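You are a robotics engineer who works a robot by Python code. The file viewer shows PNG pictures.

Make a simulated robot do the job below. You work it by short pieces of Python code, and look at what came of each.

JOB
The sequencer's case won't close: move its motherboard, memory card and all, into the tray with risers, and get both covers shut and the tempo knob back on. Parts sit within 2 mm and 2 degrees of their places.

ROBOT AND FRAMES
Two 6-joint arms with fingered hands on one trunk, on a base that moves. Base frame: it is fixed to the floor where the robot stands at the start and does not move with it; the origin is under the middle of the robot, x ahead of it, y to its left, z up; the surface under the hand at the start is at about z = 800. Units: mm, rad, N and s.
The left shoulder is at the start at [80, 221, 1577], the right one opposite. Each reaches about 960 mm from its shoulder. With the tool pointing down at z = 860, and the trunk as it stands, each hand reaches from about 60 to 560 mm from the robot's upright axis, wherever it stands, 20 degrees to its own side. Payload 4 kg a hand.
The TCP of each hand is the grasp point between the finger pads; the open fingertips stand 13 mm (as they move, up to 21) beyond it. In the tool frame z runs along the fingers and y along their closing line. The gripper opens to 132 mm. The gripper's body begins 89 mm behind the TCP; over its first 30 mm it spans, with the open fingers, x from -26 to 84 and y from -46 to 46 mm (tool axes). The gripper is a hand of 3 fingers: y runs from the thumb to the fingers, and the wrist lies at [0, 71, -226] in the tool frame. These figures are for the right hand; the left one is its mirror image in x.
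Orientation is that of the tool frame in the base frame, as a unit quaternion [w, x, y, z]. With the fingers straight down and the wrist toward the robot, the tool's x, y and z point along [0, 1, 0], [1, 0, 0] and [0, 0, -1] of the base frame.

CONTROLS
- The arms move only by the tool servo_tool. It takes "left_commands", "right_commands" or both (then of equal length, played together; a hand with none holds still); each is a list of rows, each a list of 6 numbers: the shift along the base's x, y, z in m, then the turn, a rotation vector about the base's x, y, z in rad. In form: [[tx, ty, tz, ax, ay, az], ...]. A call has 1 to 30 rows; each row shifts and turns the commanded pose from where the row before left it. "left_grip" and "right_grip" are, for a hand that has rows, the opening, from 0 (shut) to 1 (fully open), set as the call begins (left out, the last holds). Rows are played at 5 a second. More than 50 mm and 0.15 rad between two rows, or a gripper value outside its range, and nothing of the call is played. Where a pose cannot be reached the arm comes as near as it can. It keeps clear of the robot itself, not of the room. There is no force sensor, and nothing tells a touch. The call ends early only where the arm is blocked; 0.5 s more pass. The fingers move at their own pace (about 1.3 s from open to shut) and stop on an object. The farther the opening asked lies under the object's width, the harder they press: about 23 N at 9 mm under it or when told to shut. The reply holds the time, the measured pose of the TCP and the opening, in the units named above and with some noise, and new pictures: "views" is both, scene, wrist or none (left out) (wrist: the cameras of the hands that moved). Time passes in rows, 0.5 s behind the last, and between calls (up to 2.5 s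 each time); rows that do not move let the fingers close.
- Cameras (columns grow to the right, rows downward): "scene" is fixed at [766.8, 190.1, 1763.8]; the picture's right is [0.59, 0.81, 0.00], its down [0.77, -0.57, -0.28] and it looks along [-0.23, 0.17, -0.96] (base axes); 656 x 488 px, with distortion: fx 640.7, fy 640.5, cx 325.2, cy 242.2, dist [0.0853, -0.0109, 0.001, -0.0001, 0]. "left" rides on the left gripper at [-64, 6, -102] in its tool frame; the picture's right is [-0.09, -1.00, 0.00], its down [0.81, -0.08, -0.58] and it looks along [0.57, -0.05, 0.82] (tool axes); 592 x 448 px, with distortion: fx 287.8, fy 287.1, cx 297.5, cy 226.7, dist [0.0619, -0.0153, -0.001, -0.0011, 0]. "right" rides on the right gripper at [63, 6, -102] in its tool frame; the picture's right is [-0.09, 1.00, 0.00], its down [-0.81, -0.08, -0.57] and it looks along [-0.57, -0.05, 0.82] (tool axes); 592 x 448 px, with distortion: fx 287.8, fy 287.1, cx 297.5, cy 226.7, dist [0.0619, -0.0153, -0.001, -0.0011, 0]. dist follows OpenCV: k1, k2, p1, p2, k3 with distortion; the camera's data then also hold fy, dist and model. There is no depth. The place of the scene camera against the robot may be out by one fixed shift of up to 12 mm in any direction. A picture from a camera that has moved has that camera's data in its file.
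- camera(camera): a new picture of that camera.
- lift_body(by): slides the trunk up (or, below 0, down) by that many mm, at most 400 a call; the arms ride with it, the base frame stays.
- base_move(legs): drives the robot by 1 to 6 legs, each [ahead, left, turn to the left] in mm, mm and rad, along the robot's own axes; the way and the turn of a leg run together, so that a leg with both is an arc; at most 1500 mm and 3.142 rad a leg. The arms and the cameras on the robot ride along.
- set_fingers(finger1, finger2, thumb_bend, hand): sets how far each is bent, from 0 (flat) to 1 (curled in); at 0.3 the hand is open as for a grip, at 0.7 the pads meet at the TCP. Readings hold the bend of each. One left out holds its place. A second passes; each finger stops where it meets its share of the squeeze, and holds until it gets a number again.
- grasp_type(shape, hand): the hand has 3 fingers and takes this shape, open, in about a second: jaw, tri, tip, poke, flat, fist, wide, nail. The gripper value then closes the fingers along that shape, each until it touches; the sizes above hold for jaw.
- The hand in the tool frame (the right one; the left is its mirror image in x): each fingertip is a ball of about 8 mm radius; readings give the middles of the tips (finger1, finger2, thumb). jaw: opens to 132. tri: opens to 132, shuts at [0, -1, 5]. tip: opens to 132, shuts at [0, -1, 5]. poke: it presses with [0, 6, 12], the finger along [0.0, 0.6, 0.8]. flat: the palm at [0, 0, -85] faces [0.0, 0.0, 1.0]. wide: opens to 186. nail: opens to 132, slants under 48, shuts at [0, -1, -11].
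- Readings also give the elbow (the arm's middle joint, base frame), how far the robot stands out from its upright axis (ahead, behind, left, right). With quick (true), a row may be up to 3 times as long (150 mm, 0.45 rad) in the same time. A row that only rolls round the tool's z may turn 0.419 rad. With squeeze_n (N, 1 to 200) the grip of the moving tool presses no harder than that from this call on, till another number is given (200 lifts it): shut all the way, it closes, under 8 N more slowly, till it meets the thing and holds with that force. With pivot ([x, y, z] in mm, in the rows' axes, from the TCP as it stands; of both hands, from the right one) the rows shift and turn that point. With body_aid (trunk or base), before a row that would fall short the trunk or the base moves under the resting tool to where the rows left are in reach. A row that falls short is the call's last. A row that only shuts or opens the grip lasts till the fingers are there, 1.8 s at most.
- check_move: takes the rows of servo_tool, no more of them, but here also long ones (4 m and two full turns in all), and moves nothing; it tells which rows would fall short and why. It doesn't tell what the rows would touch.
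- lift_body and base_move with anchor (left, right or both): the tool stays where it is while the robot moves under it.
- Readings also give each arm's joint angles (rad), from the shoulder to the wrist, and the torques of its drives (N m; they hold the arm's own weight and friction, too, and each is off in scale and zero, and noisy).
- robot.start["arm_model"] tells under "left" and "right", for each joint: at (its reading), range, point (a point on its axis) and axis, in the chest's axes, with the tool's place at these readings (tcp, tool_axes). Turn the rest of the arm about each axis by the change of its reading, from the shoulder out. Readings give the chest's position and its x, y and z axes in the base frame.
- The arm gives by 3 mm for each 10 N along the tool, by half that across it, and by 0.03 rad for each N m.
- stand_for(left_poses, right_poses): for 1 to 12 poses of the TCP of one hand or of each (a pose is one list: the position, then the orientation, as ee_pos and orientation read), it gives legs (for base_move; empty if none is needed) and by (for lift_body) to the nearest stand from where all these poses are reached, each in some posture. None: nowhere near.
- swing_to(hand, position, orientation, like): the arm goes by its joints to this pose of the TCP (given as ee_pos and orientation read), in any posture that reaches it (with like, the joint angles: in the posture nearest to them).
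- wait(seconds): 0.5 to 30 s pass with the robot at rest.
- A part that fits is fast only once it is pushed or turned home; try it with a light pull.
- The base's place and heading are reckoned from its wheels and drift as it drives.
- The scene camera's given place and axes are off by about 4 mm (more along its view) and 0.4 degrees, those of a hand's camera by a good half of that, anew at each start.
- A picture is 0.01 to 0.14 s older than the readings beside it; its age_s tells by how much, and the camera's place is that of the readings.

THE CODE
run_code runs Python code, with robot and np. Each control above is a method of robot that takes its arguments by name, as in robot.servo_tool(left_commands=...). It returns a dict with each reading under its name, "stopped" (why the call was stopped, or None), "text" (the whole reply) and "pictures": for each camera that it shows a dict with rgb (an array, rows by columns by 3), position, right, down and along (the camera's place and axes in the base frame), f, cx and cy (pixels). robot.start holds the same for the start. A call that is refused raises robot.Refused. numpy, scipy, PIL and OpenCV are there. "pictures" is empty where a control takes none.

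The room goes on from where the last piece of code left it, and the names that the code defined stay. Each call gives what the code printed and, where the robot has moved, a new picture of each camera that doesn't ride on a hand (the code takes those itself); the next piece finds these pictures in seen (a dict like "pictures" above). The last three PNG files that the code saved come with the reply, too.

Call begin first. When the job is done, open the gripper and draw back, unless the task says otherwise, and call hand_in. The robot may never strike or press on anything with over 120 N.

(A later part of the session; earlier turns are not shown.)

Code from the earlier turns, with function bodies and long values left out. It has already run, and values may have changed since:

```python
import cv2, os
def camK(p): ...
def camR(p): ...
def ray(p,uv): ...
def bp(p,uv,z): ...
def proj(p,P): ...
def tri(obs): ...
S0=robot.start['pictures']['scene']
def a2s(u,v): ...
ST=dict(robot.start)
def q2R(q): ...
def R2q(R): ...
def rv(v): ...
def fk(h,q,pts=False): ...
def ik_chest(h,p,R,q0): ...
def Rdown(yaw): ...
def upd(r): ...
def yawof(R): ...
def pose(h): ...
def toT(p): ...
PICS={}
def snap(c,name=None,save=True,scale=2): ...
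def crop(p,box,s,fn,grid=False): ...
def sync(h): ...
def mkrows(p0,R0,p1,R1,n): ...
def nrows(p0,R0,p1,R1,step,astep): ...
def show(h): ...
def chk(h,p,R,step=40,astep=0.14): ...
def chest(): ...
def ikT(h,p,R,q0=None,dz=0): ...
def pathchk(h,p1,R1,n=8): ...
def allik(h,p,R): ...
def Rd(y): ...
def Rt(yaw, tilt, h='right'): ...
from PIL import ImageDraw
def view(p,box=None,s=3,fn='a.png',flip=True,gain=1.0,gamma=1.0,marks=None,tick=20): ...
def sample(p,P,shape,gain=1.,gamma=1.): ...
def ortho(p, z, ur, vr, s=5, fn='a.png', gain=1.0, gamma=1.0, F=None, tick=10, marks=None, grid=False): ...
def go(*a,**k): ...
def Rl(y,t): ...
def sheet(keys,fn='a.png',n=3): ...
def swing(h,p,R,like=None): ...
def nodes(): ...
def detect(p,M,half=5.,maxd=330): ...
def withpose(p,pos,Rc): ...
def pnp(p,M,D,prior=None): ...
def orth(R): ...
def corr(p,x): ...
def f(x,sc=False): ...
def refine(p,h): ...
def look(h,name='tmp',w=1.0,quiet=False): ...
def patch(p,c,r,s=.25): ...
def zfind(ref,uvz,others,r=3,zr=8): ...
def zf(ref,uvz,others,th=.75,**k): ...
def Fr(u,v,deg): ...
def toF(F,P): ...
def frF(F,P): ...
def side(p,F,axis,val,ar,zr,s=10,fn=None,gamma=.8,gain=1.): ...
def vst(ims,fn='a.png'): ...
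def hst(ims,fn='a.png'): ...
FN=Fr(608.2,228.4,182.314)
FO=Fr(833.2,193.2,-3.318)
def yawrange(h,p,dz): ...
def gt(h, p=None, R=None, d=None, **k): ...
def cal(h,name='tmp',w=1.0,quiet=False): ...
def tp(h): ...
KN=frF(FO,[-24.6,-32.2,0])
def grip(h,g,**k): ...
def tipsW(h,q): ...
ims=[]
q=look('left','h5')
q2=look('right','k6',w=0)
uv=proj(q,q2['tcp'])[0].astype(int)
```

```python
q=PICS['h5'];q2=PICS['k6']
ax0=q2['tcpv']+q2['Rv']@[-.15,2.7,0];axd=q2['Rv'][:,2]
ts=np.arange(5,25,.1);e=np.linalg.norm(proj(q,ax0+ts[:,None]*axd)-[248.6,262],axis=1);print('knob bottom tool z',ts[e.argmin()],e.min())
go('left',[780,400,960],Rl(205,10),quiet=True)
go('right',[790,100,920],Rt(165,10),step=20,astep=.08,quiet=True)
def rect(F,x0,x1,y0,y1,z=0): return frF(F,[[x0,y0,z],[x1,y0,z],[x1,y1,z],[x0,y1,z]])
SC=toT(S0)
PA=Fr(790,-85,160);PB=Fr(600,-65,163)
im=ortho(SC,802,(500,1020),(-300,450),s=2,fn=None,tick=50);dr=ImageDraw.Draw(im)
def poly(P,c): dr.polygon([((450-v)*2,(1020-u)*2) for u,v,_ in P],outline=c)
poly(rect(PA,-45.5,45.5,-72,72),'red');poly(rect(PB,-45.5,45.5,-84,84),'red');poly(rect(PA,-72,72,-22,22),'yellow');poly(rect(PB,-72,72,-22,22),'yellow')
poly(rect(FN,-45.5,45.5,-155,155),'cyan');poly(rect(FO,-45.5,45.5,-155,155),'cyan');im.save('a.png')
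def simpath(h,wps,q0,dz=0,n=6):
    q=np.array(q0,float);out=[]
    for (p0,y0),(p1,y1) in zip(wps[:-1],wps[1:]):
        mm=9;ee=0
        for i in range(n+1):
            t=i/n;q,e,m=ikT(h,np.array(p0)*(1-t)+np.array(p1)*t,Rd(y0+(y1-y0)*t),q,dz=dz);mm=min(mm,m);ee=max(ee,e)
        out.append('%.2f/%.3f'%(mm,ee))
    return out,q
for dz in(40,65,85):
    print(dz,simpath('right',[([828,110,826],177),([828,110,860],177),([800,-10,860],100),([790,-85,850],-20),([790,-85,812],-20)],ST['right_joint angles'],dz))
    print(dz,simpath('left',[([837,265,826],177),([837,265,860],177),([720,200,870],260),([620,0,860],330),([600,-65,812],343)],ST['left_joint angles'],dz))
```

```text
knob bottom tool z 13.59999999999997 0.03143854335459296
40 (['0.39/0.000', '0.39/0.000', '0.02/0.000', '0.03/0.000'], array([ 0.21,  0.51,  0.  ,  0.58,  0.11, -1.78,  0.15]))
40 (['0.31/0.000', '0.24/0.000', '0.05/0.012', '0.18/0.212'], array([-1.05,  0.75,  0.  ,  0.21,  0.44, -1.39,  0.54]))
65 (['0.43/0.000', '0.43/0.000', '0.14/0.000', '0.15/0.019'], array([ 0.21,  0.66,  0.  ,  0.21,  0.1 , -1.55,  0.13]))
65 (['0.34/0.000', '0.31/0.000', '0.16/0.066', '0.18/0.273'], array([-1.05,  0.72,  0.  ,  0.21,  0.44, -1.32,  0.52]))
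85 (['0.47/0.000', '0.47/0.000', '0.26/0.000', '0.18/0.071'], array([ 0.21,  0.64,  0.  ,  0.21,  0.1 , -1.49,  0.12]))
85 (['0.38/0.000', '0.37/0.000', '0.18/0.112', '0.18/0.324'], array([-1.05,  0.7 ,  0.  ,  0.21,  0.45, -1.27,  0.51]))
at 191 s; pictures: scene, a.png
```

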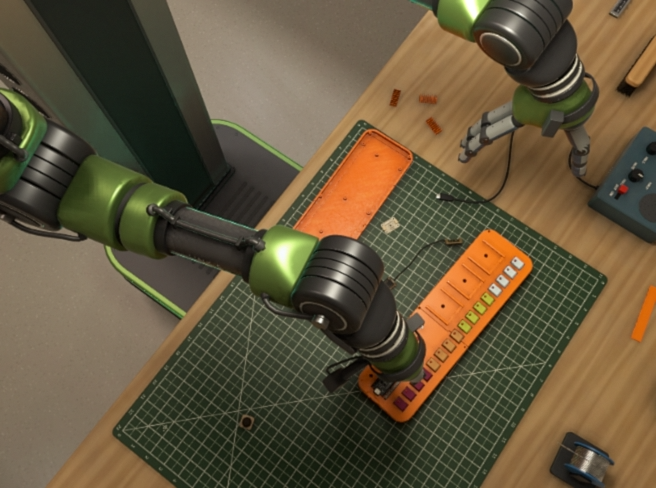

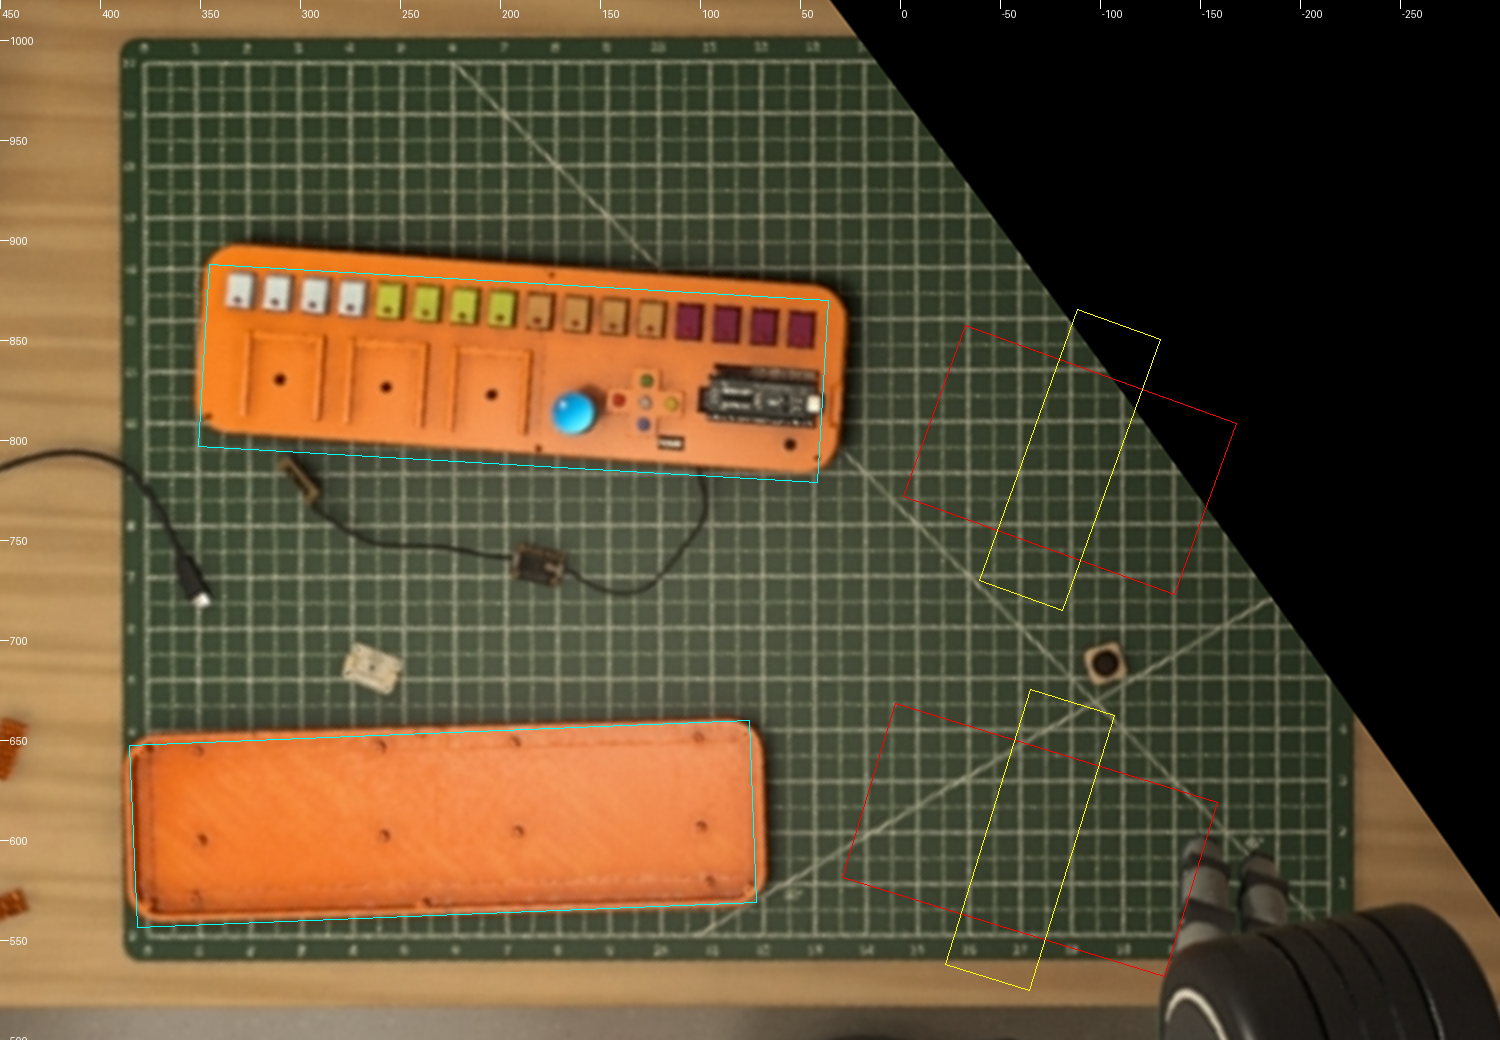

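```python
KP=np.array([715.,30,0])
go('right',[760,40,900],Rd(135),step=20,astep=.08,quiet=True)
gt('right',KP+[0,0,850],Rd(100),step=20,astep=.08,quiet=True)
gt('right',KP+[0,0,825],Rd(100),step=10,quiet=True)
q=cal('right','k7');print(ST['right_joint torques'])
for z in(819,817.5,816,814.5):
    gt('right',KP+[0,0,z],Rd(100),step=2,quiet=True)
    q=look('right','k8',w=.5);print(z,ST['right_joint torques'],ST['right_fingertips'])
    if q['tcpv'][2]>z+1.2: break
view(q,(200,100,400,280),s=5,fn='a.png',gamma=.7)
```

```text
right pos [717.33  31.52 849.8 ] yaw 99.9 z [ 0. -0. -1.] w 10.6 q [-0.304, -0.054, 0.0, 1.607, -0.695, -1.656, -1.436]
  err [ 3.94  0.18 -0.65]
right pos [716.16  31.47 823.9 ] yaw 100.0 z [ 0.   -0.01 -1.  ] w 10.6 q [-0.304, -0.045, 0.0, 1.524, -0.693, -1.599, -1.388]
  err [ 2.77  0.13 -1.55]
k7 n 154 tcp read [715.29  30.69 824.2 ] vis [715.29  31.71 823.63] yaw 100.01/99.98 w 10.6
   off [-1.9  -0.37  1.81] [-0.19 -0.08 -0.2 ]
[-2.12, 9.41, 0.23, 6.98, -0.54, 0.09, 0.17]
right pos [715.55  29.88 818.4 ] yaw 100.0 z [ 0.   -0.01 -1.  ] w 10.6 q [-0.302, -0.045, 0.0, 1.51, -0.695, -1.587, -1.381]
  err [ 2.46  0.25 -2.41]
k8 n 142 tcp read [715.59  29.34 818.  ] vis [715.66  29.88 819.51] yaw 100.01/99.98 w 10.6
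819 [-2.24, 9.26, 0.04, 7.05, -0.54, 0.1, 0.16] [[11.6, 14.9, 4.9], [-11.4, 10.4, 5.1], [0.1, -12.9, 4.3]]
k8 n 144 tcp read [714.29  29.54 819.1 ] vis [715.09  30.21 817.92] yaw 100.01/99.98 w 10.6
817.5 [-2.0, 9.52, 0.11, 7.02, -0.56, 0.09, 0.13] [[11.6, 14.9, 4.9], [-11.4, 10.4, 5.1], [0.1, -12.9, 4.3]]
k8 n 142 tcp read [714.36  29.41 817.  ] vis [714.59  30.15 816.96] yaw 100.01/99.98 w 10.6
816 [-2.17, 8.71, 0.17, 6.73, -0.46, 0.03, 0.14] [[11.6, 14.9, 4.9], [-11.4, 10.4, 5.1], [0.1, -12.9, 4.3]]
k8 n 143 tcp read [714.5   28.85 816.5 ] vis [714.79  29.6  816.47] yaw 100.01/100.00 w 11.4
814.5 [-2.32, 8.4, 0.32, 5.88, -0.21, 0.19, 0.15] [[11.6, 14.9, 4.9], [-12.3, 10.5, 4.0], [-0.6, -11.7, 3.2]]
at 202 s; pictures: scene, a.png
```

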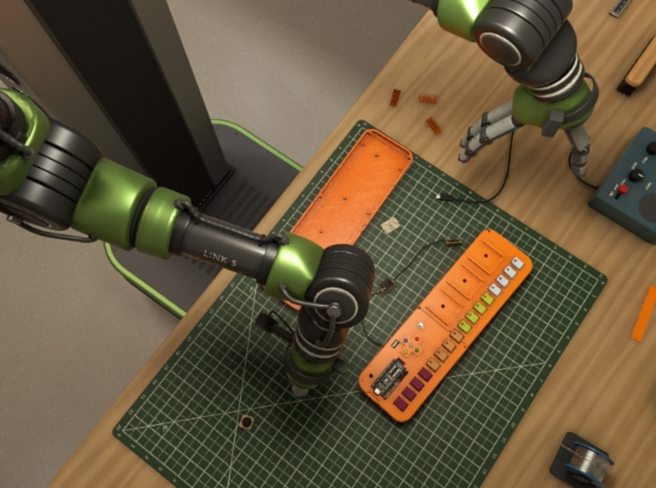

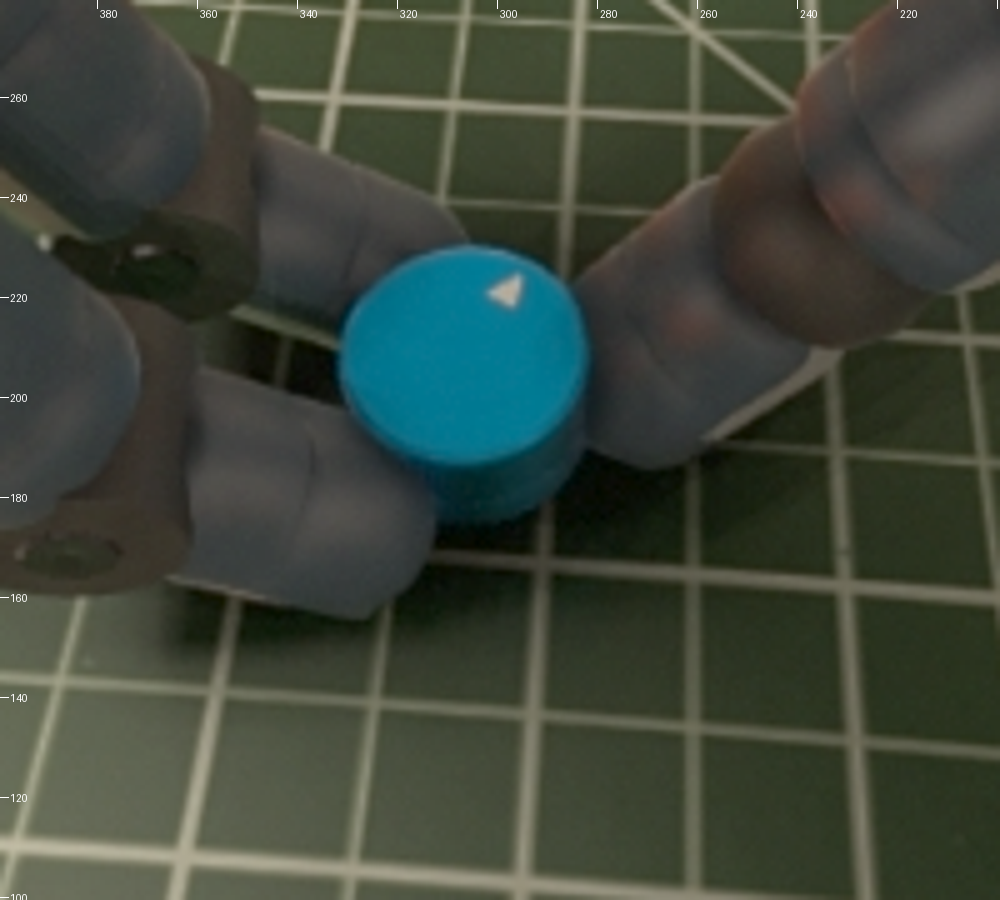

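```python
gt('right',KP+[0,0,816],Rd(100),quiet=True)
grip('right',.25)
go('right',d=[0,0,6],step=3,quiet=True)
go('right',d=[0,0,50],quiet=True)
q=cal('right','k9')
grip('right',.85)
gt('right',[800,130,880],Rd(120),quiet=True);look('right','e0')
gt('right',[815,190,875],Rd(170),quiet=True);look('right','e1')
a=view(PICS['k9'],(200,40,400,240),s=4,fn=None,gamma=.7)
def zoom(q,P,r=30,s=8,**k):
    uv=proj(q,P)[0].astype(int);return view(q,(uv[0]-r,uv[1]-r,uv[0]+r,uv[1]+r),s=s,fn=None,tick=10,**k)
hst([a,zoom(PICS['e0'],KN+[0,0,833],gamma=.7),zoom(PICS['e1'],KN+[0,0,833],gamma=.7)])
ortho(PICS['e1'],824.3,(-52,52),(-40,165),s=8,fn='b.png',F=FO)
```

```text
right pos [715.94  29.76 816.8 ] yaw 100.0 z [-0.  0. -1.] w 11.3 q [-0.295, -0.042, 0.0, 1.499, -0.686, -1.58, -1.384]
  err [ 2.84  0.13 -1.01]
right w 32.8 [[12.2, 24.6, 5.2], [-11.5, 22.0, 4.1], [0.5, -23.0, 3.1]] [0.61, 0.62, 0.6] t 204.0
k9 n 235 tcp read [714.06  28.77 873.8 ] vis [713.73  28.89 872.68] yaw 100.01/99.98 w 32.8
   off [-0.64  0.74  1.13] [-0.3  -0.23 -0.18]
right w 112.3 [[11.7, 64.4, 5.2], [-12.0, 63.5, 4.9], [0.2, -65.6, 4.4]] [0.36, 0.36, 0.36] t 208.0
right pos [802.79 129.53 879.4 ] yaw 120.1 z [ 0.01 -0.01 -1.  ] w 112.0 q [-0.445, 0.188, 0.0, 1.41, -0.702, -1.555, -1.625]
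  err [ 3.42 -1.2  -1.73]
e0 n 178 tcp read [802.95 129.38 879.2 ] vis [802.45 129.14 880.23] yaw 119.97/120.01 w 112.0
e1 n 152 tcp read [816.12 190.75 876.5 ] vis [815.89 190.3  876.62] yaw 169.80/169.76 w 112.0
at 214 s; pictures: scene, a.png, b.png
```

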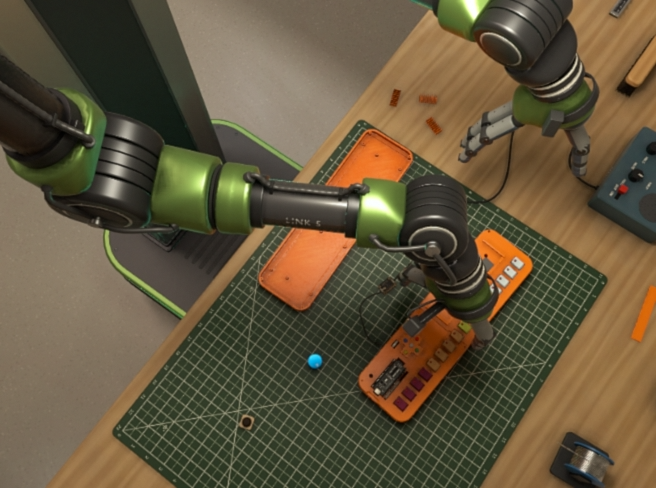

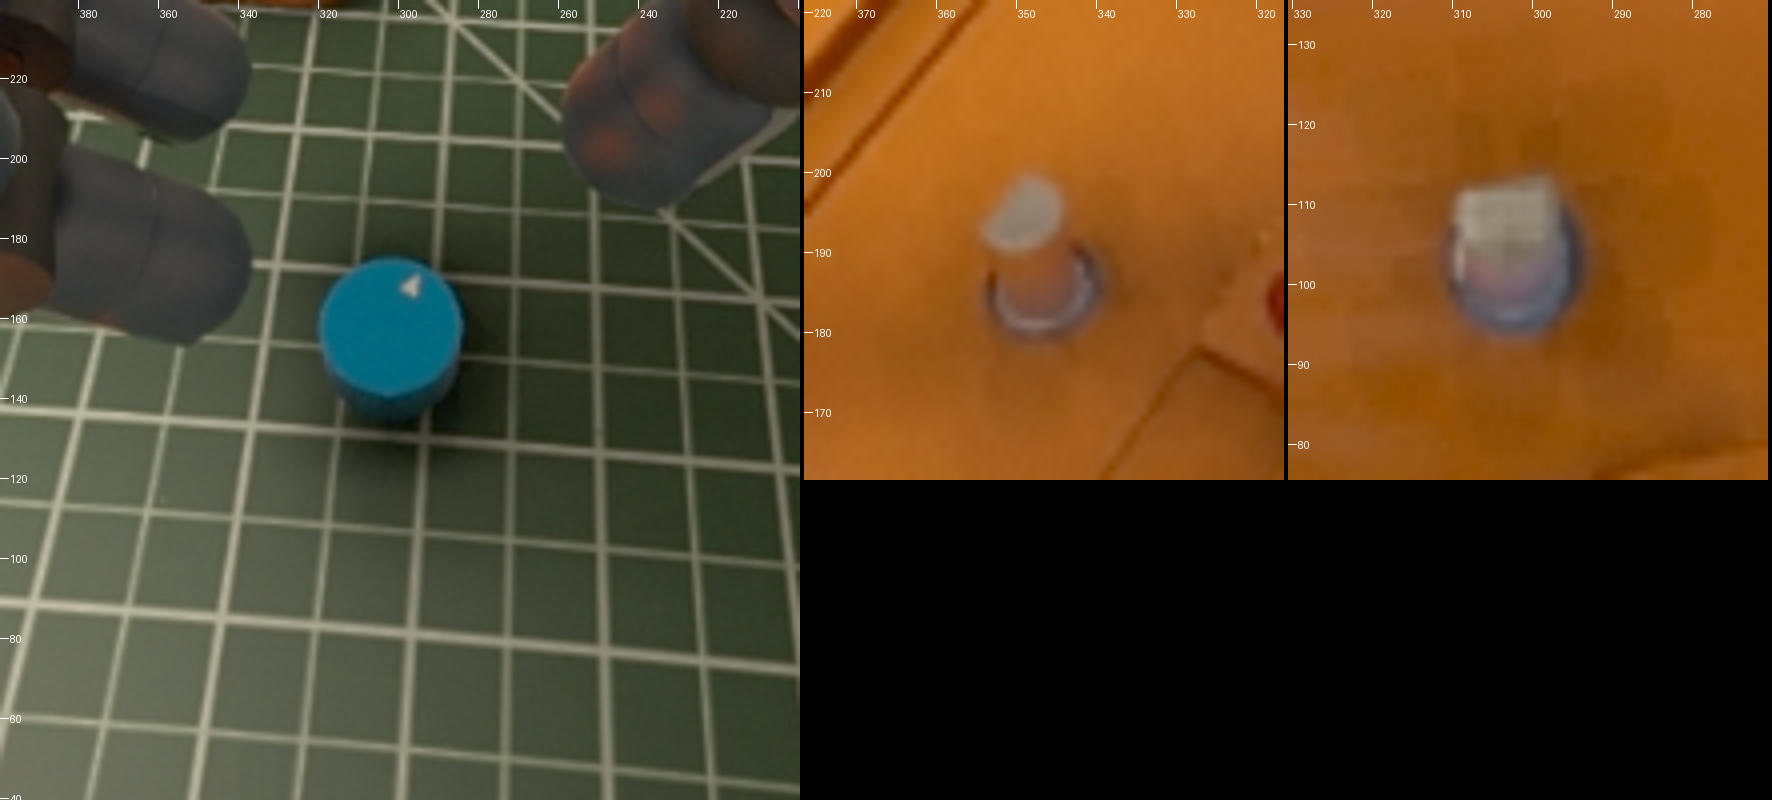

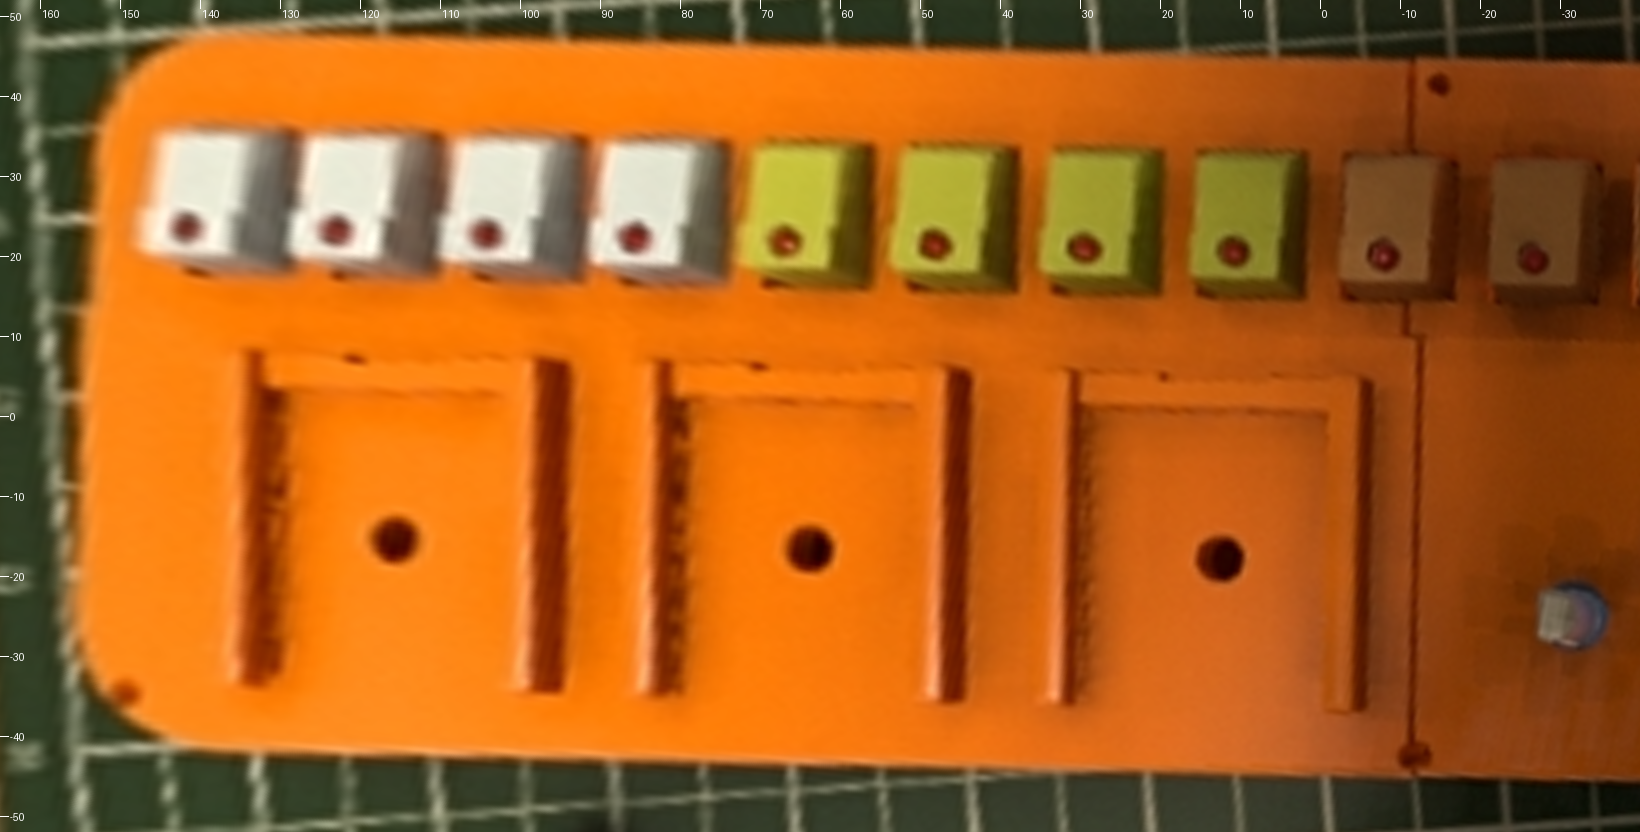

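```python
def blob(p,P,r=4.,ch=None,sign=-1,F=None,it=2,s=.2):
    # centroid of dark (sign=-1) blob round P, in the plane z of frame F (default world)
    P=np.array(P,float);t=np.arange(-r,r+.01,s);A,B=np.meshgrid(t,t,indexing='ij');m=A*A+B*B<=r*r
    for _ in range(it):
        L=np.c_[P[0]+A.ravel(),P[1]+B.ravel(),np.full(A.size,P[2])];W=L if F is None else frF(F,L)
        uv=proj(p,W).astype(np.float32).reshape(A.shape+(2,));H,Wd=p['rgb'].shape[:2]
        if uv.min()<0 or uv[...,0].max()>Wd-1 or uv[...,1].max()>H-1 or (W[0]-p['position'])@p['along']<10: return None
        a=cv2.remap(p['rgb'].astype(np.float32),uv[...,0],uv[...,1],cv2.INTER_CUBIC)
        g=sign*(a[...,0] if ch is None else a@np.array(ch,np.float32));ring=m&(A*A+B*B>(r*.8)**2)
        g=g-np.median(g[ring]);mx=g[m].max()
        if mx<12: return None
        w=np.clip(g-.3*mx,0,.25*mx)*m
        P=P+[(w*A).sum()/w.sum(),(w*B).sum()/w.sum(),0]
    return P
def mblob(keys,P,**k):
    obs=[]
    for kk in keys:
        b=blob(PICS[kk],P,**k)
        if b is not None: obs.append((PICS[kk],proj(PICS[kk],b if k.get('F') is None else frF(k['F'],b))[0]))
    return tri(obs)
O=['c5','c6','c7','c8','d4','d5']
HB=[];HA=[]
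for P,r,O_ in[((-17.8,11.6,825),5,O),((-17.8,63,825),5,['c5','c7','c8','d4','d5']),((-17.8,114.4,825),5,['c5','c7','c8','d4','d5']),((-37.6,147.4,825),3,['c5','c8','d4','d5'])]:
    X,e=mblob(O_,frF(FO,P),r=r);HB.append(toF(FO,X));print(HB[-1],np.abs(e).max())
for P,r,O_ in[((-37.6,-147.1,824.3),3,['c6','c7','d4','r2']),((41.5,-13.4,824.3),2.6,['c5','c6','c7','c8','d4','r2']),((-42.1,-12.9,825),2.8,['c5','c6','c7','c8','d4','r2'])]:
    X,e=mblob(O_,frF(FO,P),r=r);HA.append(toF(FO,X));print(HA[-1],np.abs(e).max())
def rigid2(L,W):
    L=np.array(L)[:,:2];W=np.array(W)[:,:2];l=L-L.mean(0);w=W-W.mean(0)
    a=np.arctan2((l[:,0]*w[:,1]-l[:,1]*w[:,0]).sum(),(l*w).sum());R=rv([0,0,a])
    o=W.mean(0)-R[:2,:2]@L.mean(0);return (np.r_[o,0],R),np.abs(L@R[:2,:2].T+o-W).max()
def ang(F): return np.degrees(np.arctan2(F[1][1,0],F[1][0,0]))
W=[blob(PICS['e1'],frF(FO,np.array(h)+[(h[1]-10)/50,0,0]),r=5) for h in HB[:3]]
FB,e=rigid2(HB[:3],W);print(FB[0],ang(FB),e)
W=[blob(PICS['e0'],frF(FO,np.array(h)+[(h[1]-10)/50,0,0]),r=3) for h in HA];print(W)
FA,e=rigid2(HA,W);print(FA[0],ang(FA),e)
```

```text
[-18.32  11.36 824.93] 0.1
[-18.23  62.49 824.95] 0.1
[-18.12 113.89 825.02] 0.2
[-38.42 147.15 826.14] 0.9
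[ -37.77 -147.29  824.41] 0.1
[ 41.39 -13.65 824.11] 0.1
[-42.67 -13.08 825.16] 0.6
[833.35 193.54   0.  ] -4.515585200861669 0.1252801304900686
[array([784.09,  49.19, 824.41]), array([873.72, 177.27, 824.11]), array([790.11, 183.4 , 825.16])]
[833.38 193.46   0.  ] -4.3804439157374215 0.5805525050176357
at 214 s; pictures: none, as the robot has not moved
```

```python
FO0=FO;FO=(np.array([833.35,193.5,0]),rv([0,0,np.radians(-4.48)]))
RA=Rd(180-4.48)
ga=frF(FO,[0,-62,0])
gt('right',ga+[0,0,860],RA,grip=.84,quiet=True)
cal('right','a0')
gt('right',ga+[0,0,838],RA,step=8,quiet=True)
q=cal('right','a1')
gt('right',ga+[0,0,828],RA,step=4,quiet=True)
q=cal('right','a2');print(toF(FO,tipsW('right',q)))
view(q,s=2,fn='a.png')
```

```text
right pos [828.01 135.77 861.3 ] yaw 175.5 z [-0.01 -0.   -1.  ] w 110.8 q [-0.351, 0.12, 0.0, 1.449, -0.356, -0.958, -2.569]
  err [0.14 3.34 0.17]
a0 n 129 tcp read [828.07 135.64 861.3 ] vis [828.94 135.46 862.47] yaw 175.33/175.36 w 110.8
   off [-1.07 -3.03 -1.34] [-0.17 -0.55 -0.02]
a1 n 92 tcp read [829.37 128.43 836.9 ] vis [830.11 128.47 837.2 ] yaw 175.41/175.38 w 110.8
   off [-2.67  0.19 -0.54] [ 0.07 -0.25  0.12]
a2 n 79 tcp read [827.71 131.46 827.  ] vis [828.76 131.34 827.13] yaw 175.91/175.88 w 110.8
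   off [-2.92  0.53  0.32] [-0.07 -0.32 -0.24]
[[-64.06 -74.42 821.99]
 [-63.01 -50.71 822.55]
 [ 64.67 -62.01 823.74]]
at 220 s; pictures: scene, a.png
```

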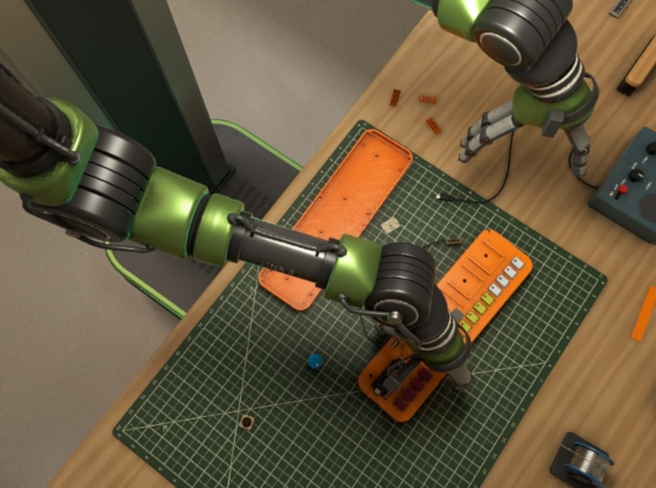

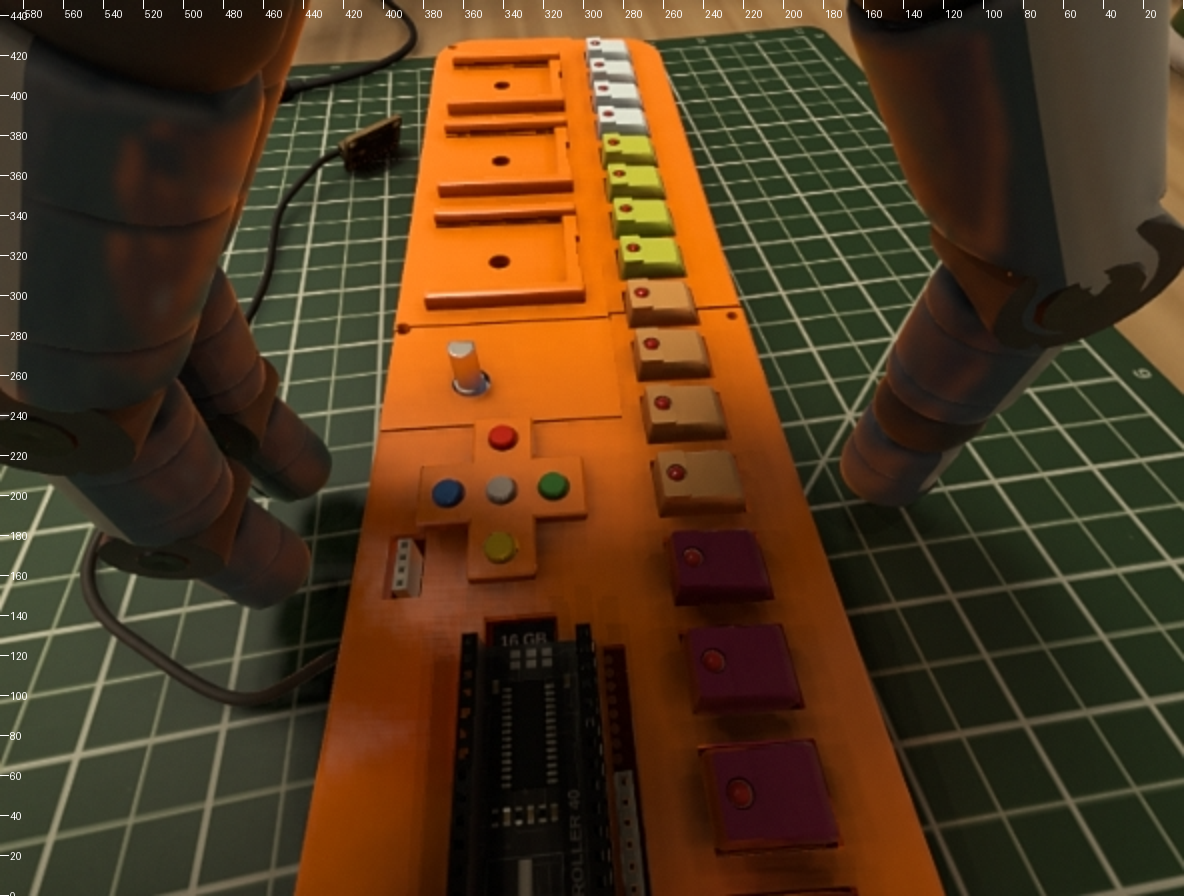

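```python
grip('right',0.5,squeeze_n=10)
q=look('right','a3');print(toF(FO,tipsW('right',q)),ST['right_joint torques'])
go('right',d=[0,0,4],step=1,quiet=True)
q=look('right','a4');print(toF(FO,tipsW('right',q)),ST['right_joint torques'])
hst([view(PICS[k],(140,0,480,330),s=3,fn=None) for k in('a3','a4')])
```

```text
right w 84.8 [[11.6, 52.3, 4.8], [-12.5, 51.0, 5.1], [1.5, -51.4, 3.6]] [0.44, 0.44, 0.45] t 221.1
a3 n 73 tcp read [827.71 131.46 826.9 ] vis [828.8  131.36 827.04] yaw 175.91/175.90 w 84.8
[[-51.91 -74.24 822.28]
 [-50.77 -50.14 822.03]
 [ 51.72 -63.46 823.37]] [-2.04, 13.19, 0.2, 7.55, -0.21, 0.58, 0.18]
a4 n 77 tcp read [827.41 132.19 831.7 ] vis [828.56 131.08 831.39] yaw 175.91/175.89 w 84.8
[[-52.13 -74.53 826.61]
 [-50.99 -50.42 826.38]
 [ 51.5  -63.76 827.72]] [-2.14, 13.56, 0.22, 7.64, -0.28, 0.6, 0.19]
at 224 s; pictures: scene
```

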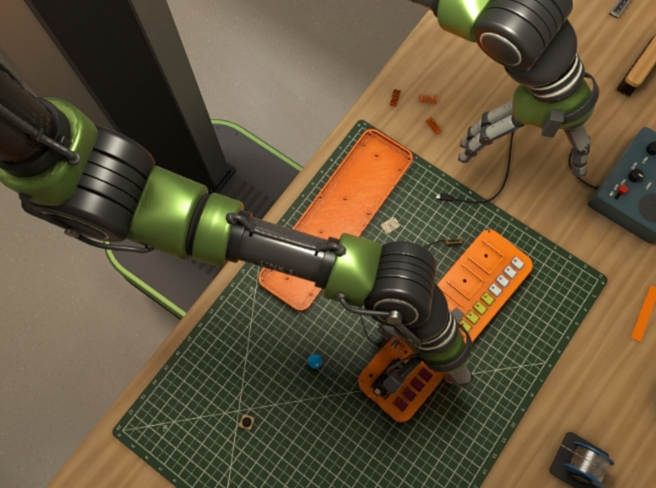

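```python
hst([view(PICS[k],(160,0,460,330),s=3,fn=None) for k in('a3','a4')])
```

```text
at 224 s; pictures: a.png
```

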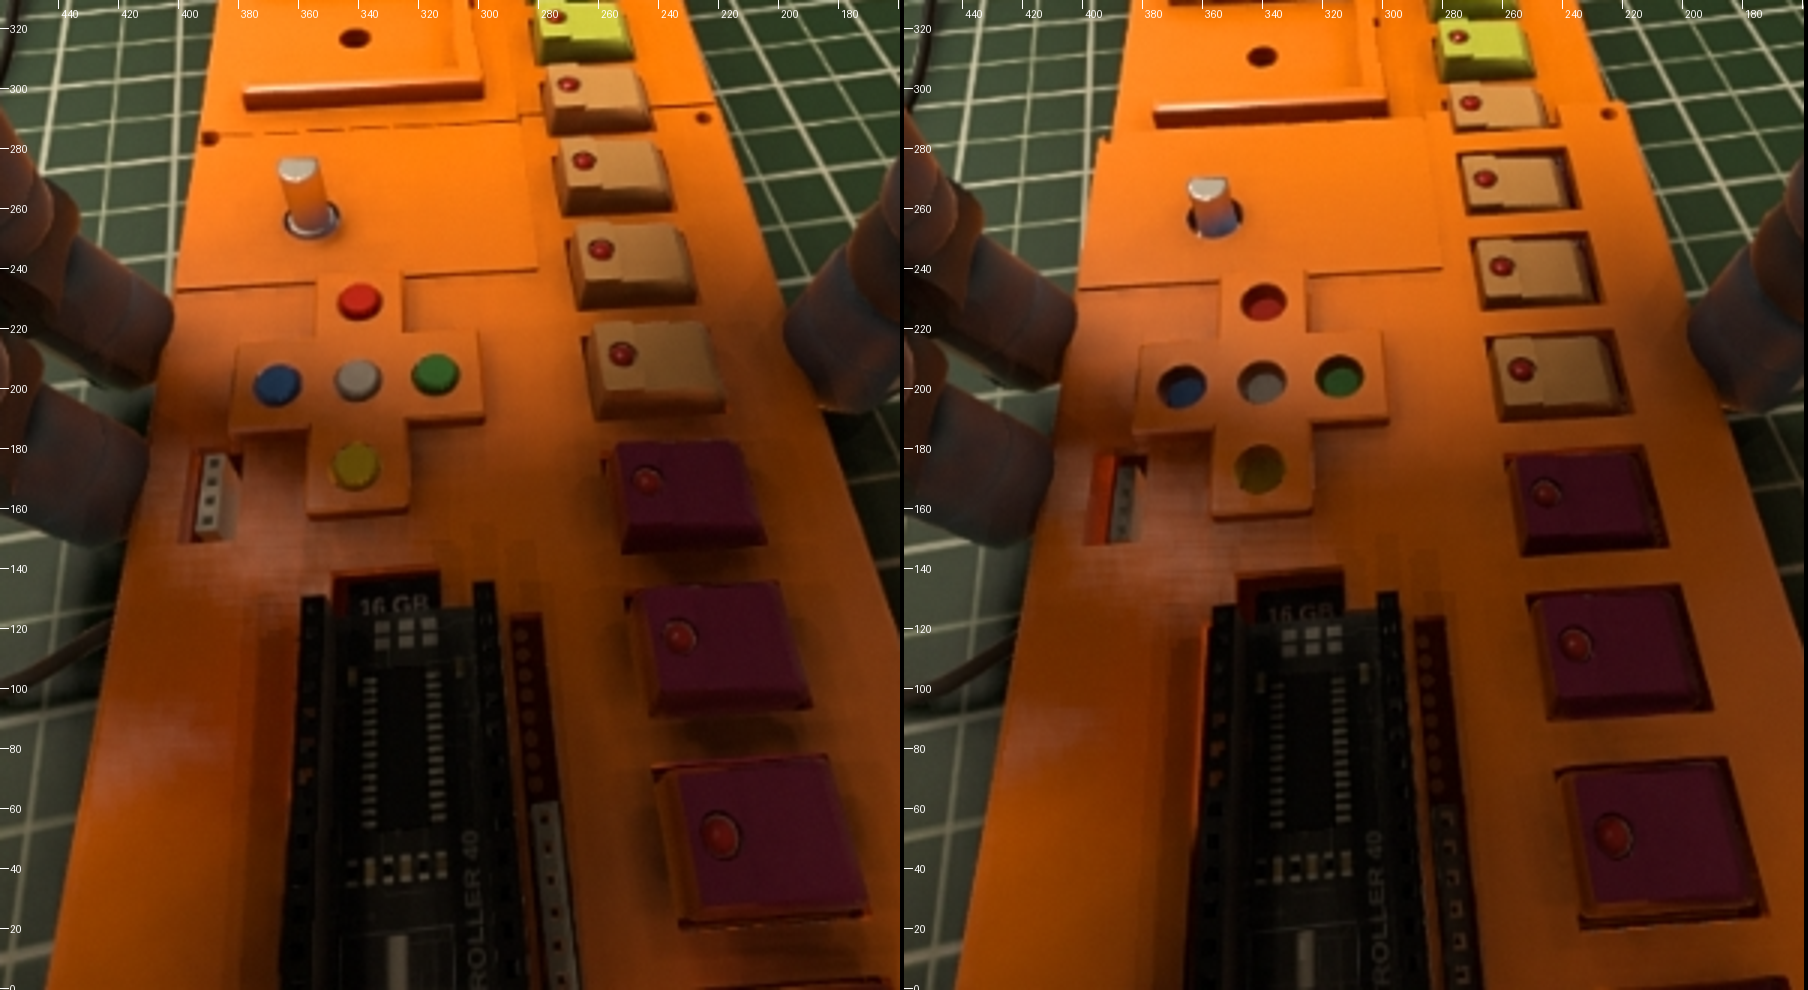

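```python
go('right',d=[0,0,6],step=1,quiet=True)
q=look('right','a5',w=.5);print(ST['right_joint torques'])
go('right',d=[0,0,8],step=1,quiet=True)
q=look('right','a6',w=.5);print(ST['right_joint torques'])
hst([view(PICS[k],(160,0,460,330),s=3,fn=None) for k in('a5','a6')])
```

```text
a5 n 89 tcp read [827.72 132.19 838.7 ] vis [827.71 131.87 837.32] yaw 175.91/175.87 w 84.8
[-2.2, 13.05, 0.25, 7.69, -0.3, 0.6, 0.21]
a6 n 93 tcp read [828.24 131.82 845.4 ] vis [828.43 131.27 844.3 ] yaw 175.91/175.87 w 84.8
[-2.15, 13.37, 0.3, 7.71, -0.26, 0.63, 0.15]
at 229 s; pictures: scene, a.png
```

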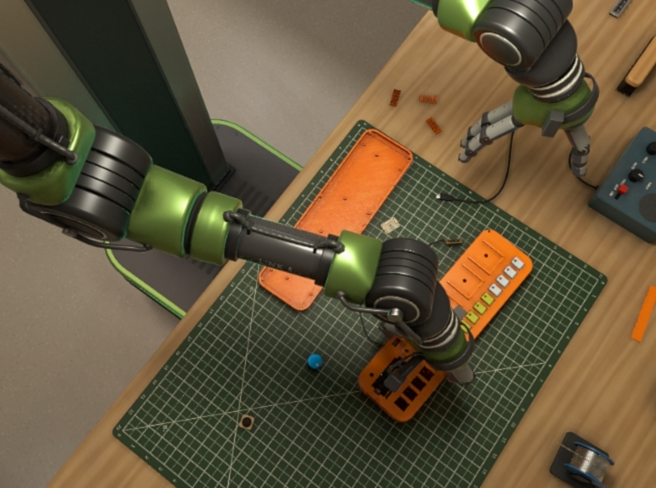

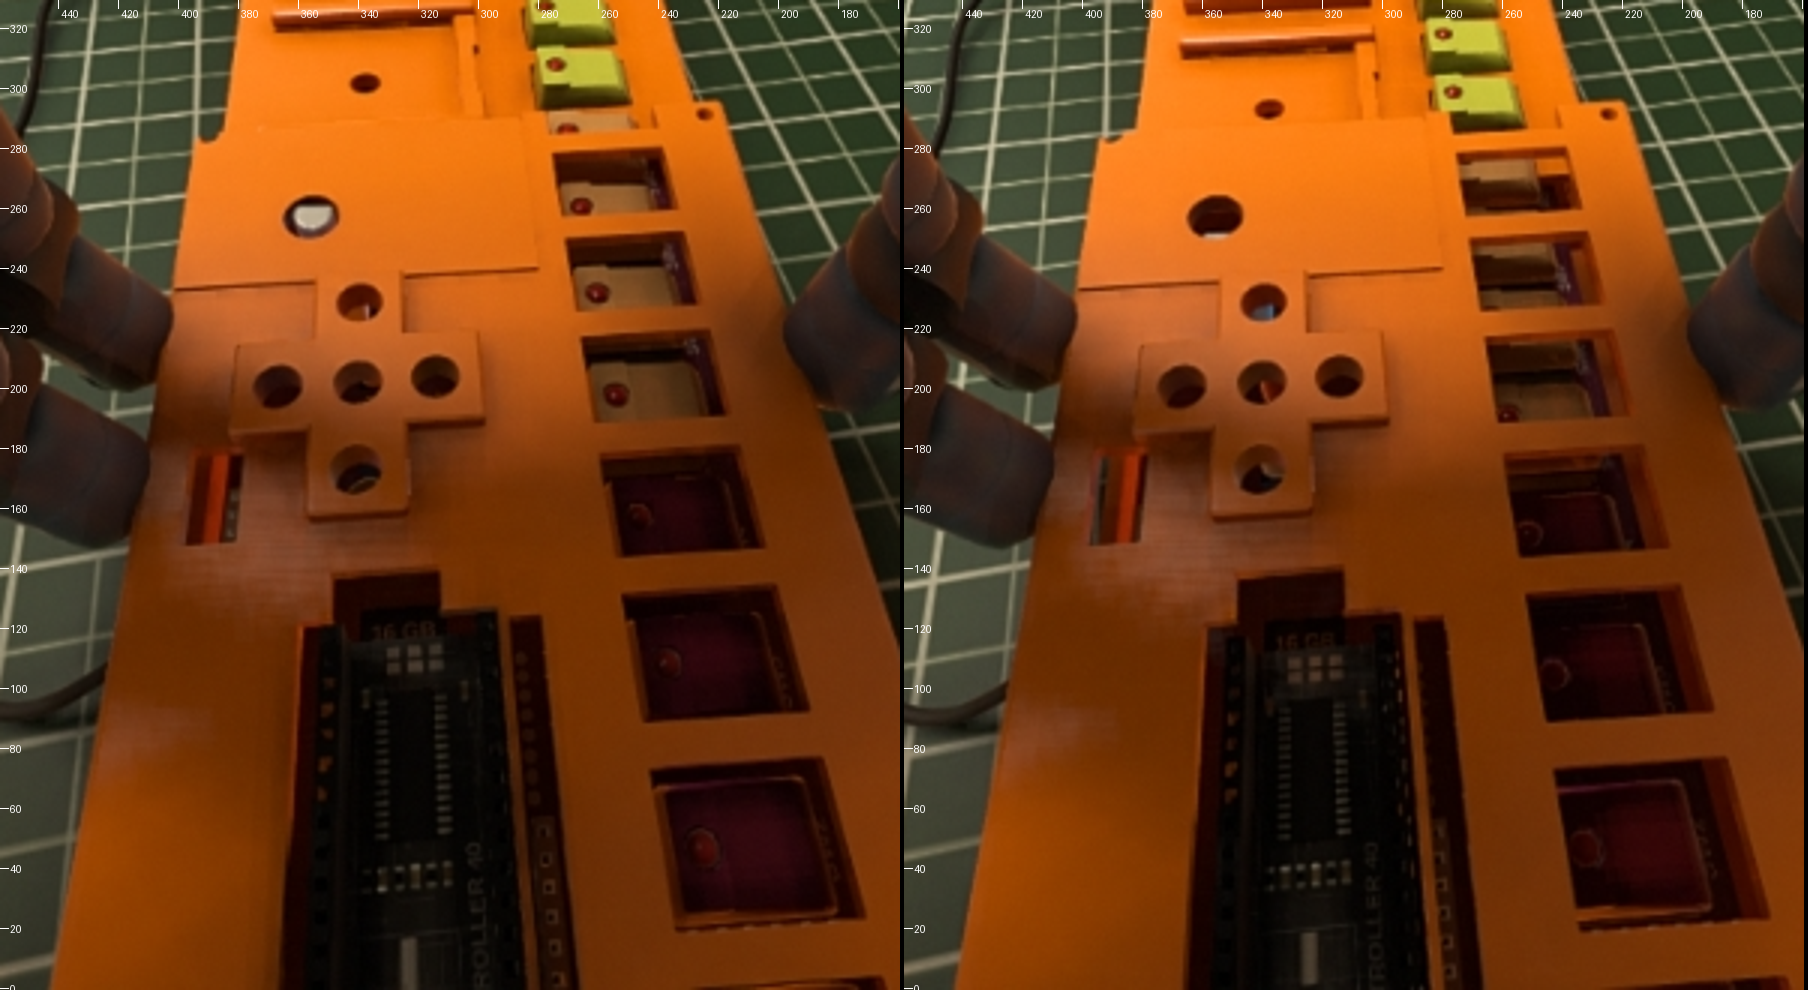

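```python
go('right',d=[0,0,14],step=2,quiet=True)
go('right',d=[0,0,70],step=15,quiet=True)
gt('left',[825,260,880],Rl(192,38),quiet=True)
q=look('left','a7');q2=look('right','a8',w=0)
view(q,s=3,fn='a.png',gamma=.7)
```

```text
a7 n 76 tcp read [828.19 257.6  882.8 ] vis [828.68 258.8  881.44] yaw -167.56/-167.48 w 131.5
a8 n 70 tcp read [827.18 132.78 928.2 ] vis [827.31 131.56 928.12] yaw 175.91/175.85 w 84.8
at 235 s; pictures: scene, a.png
```

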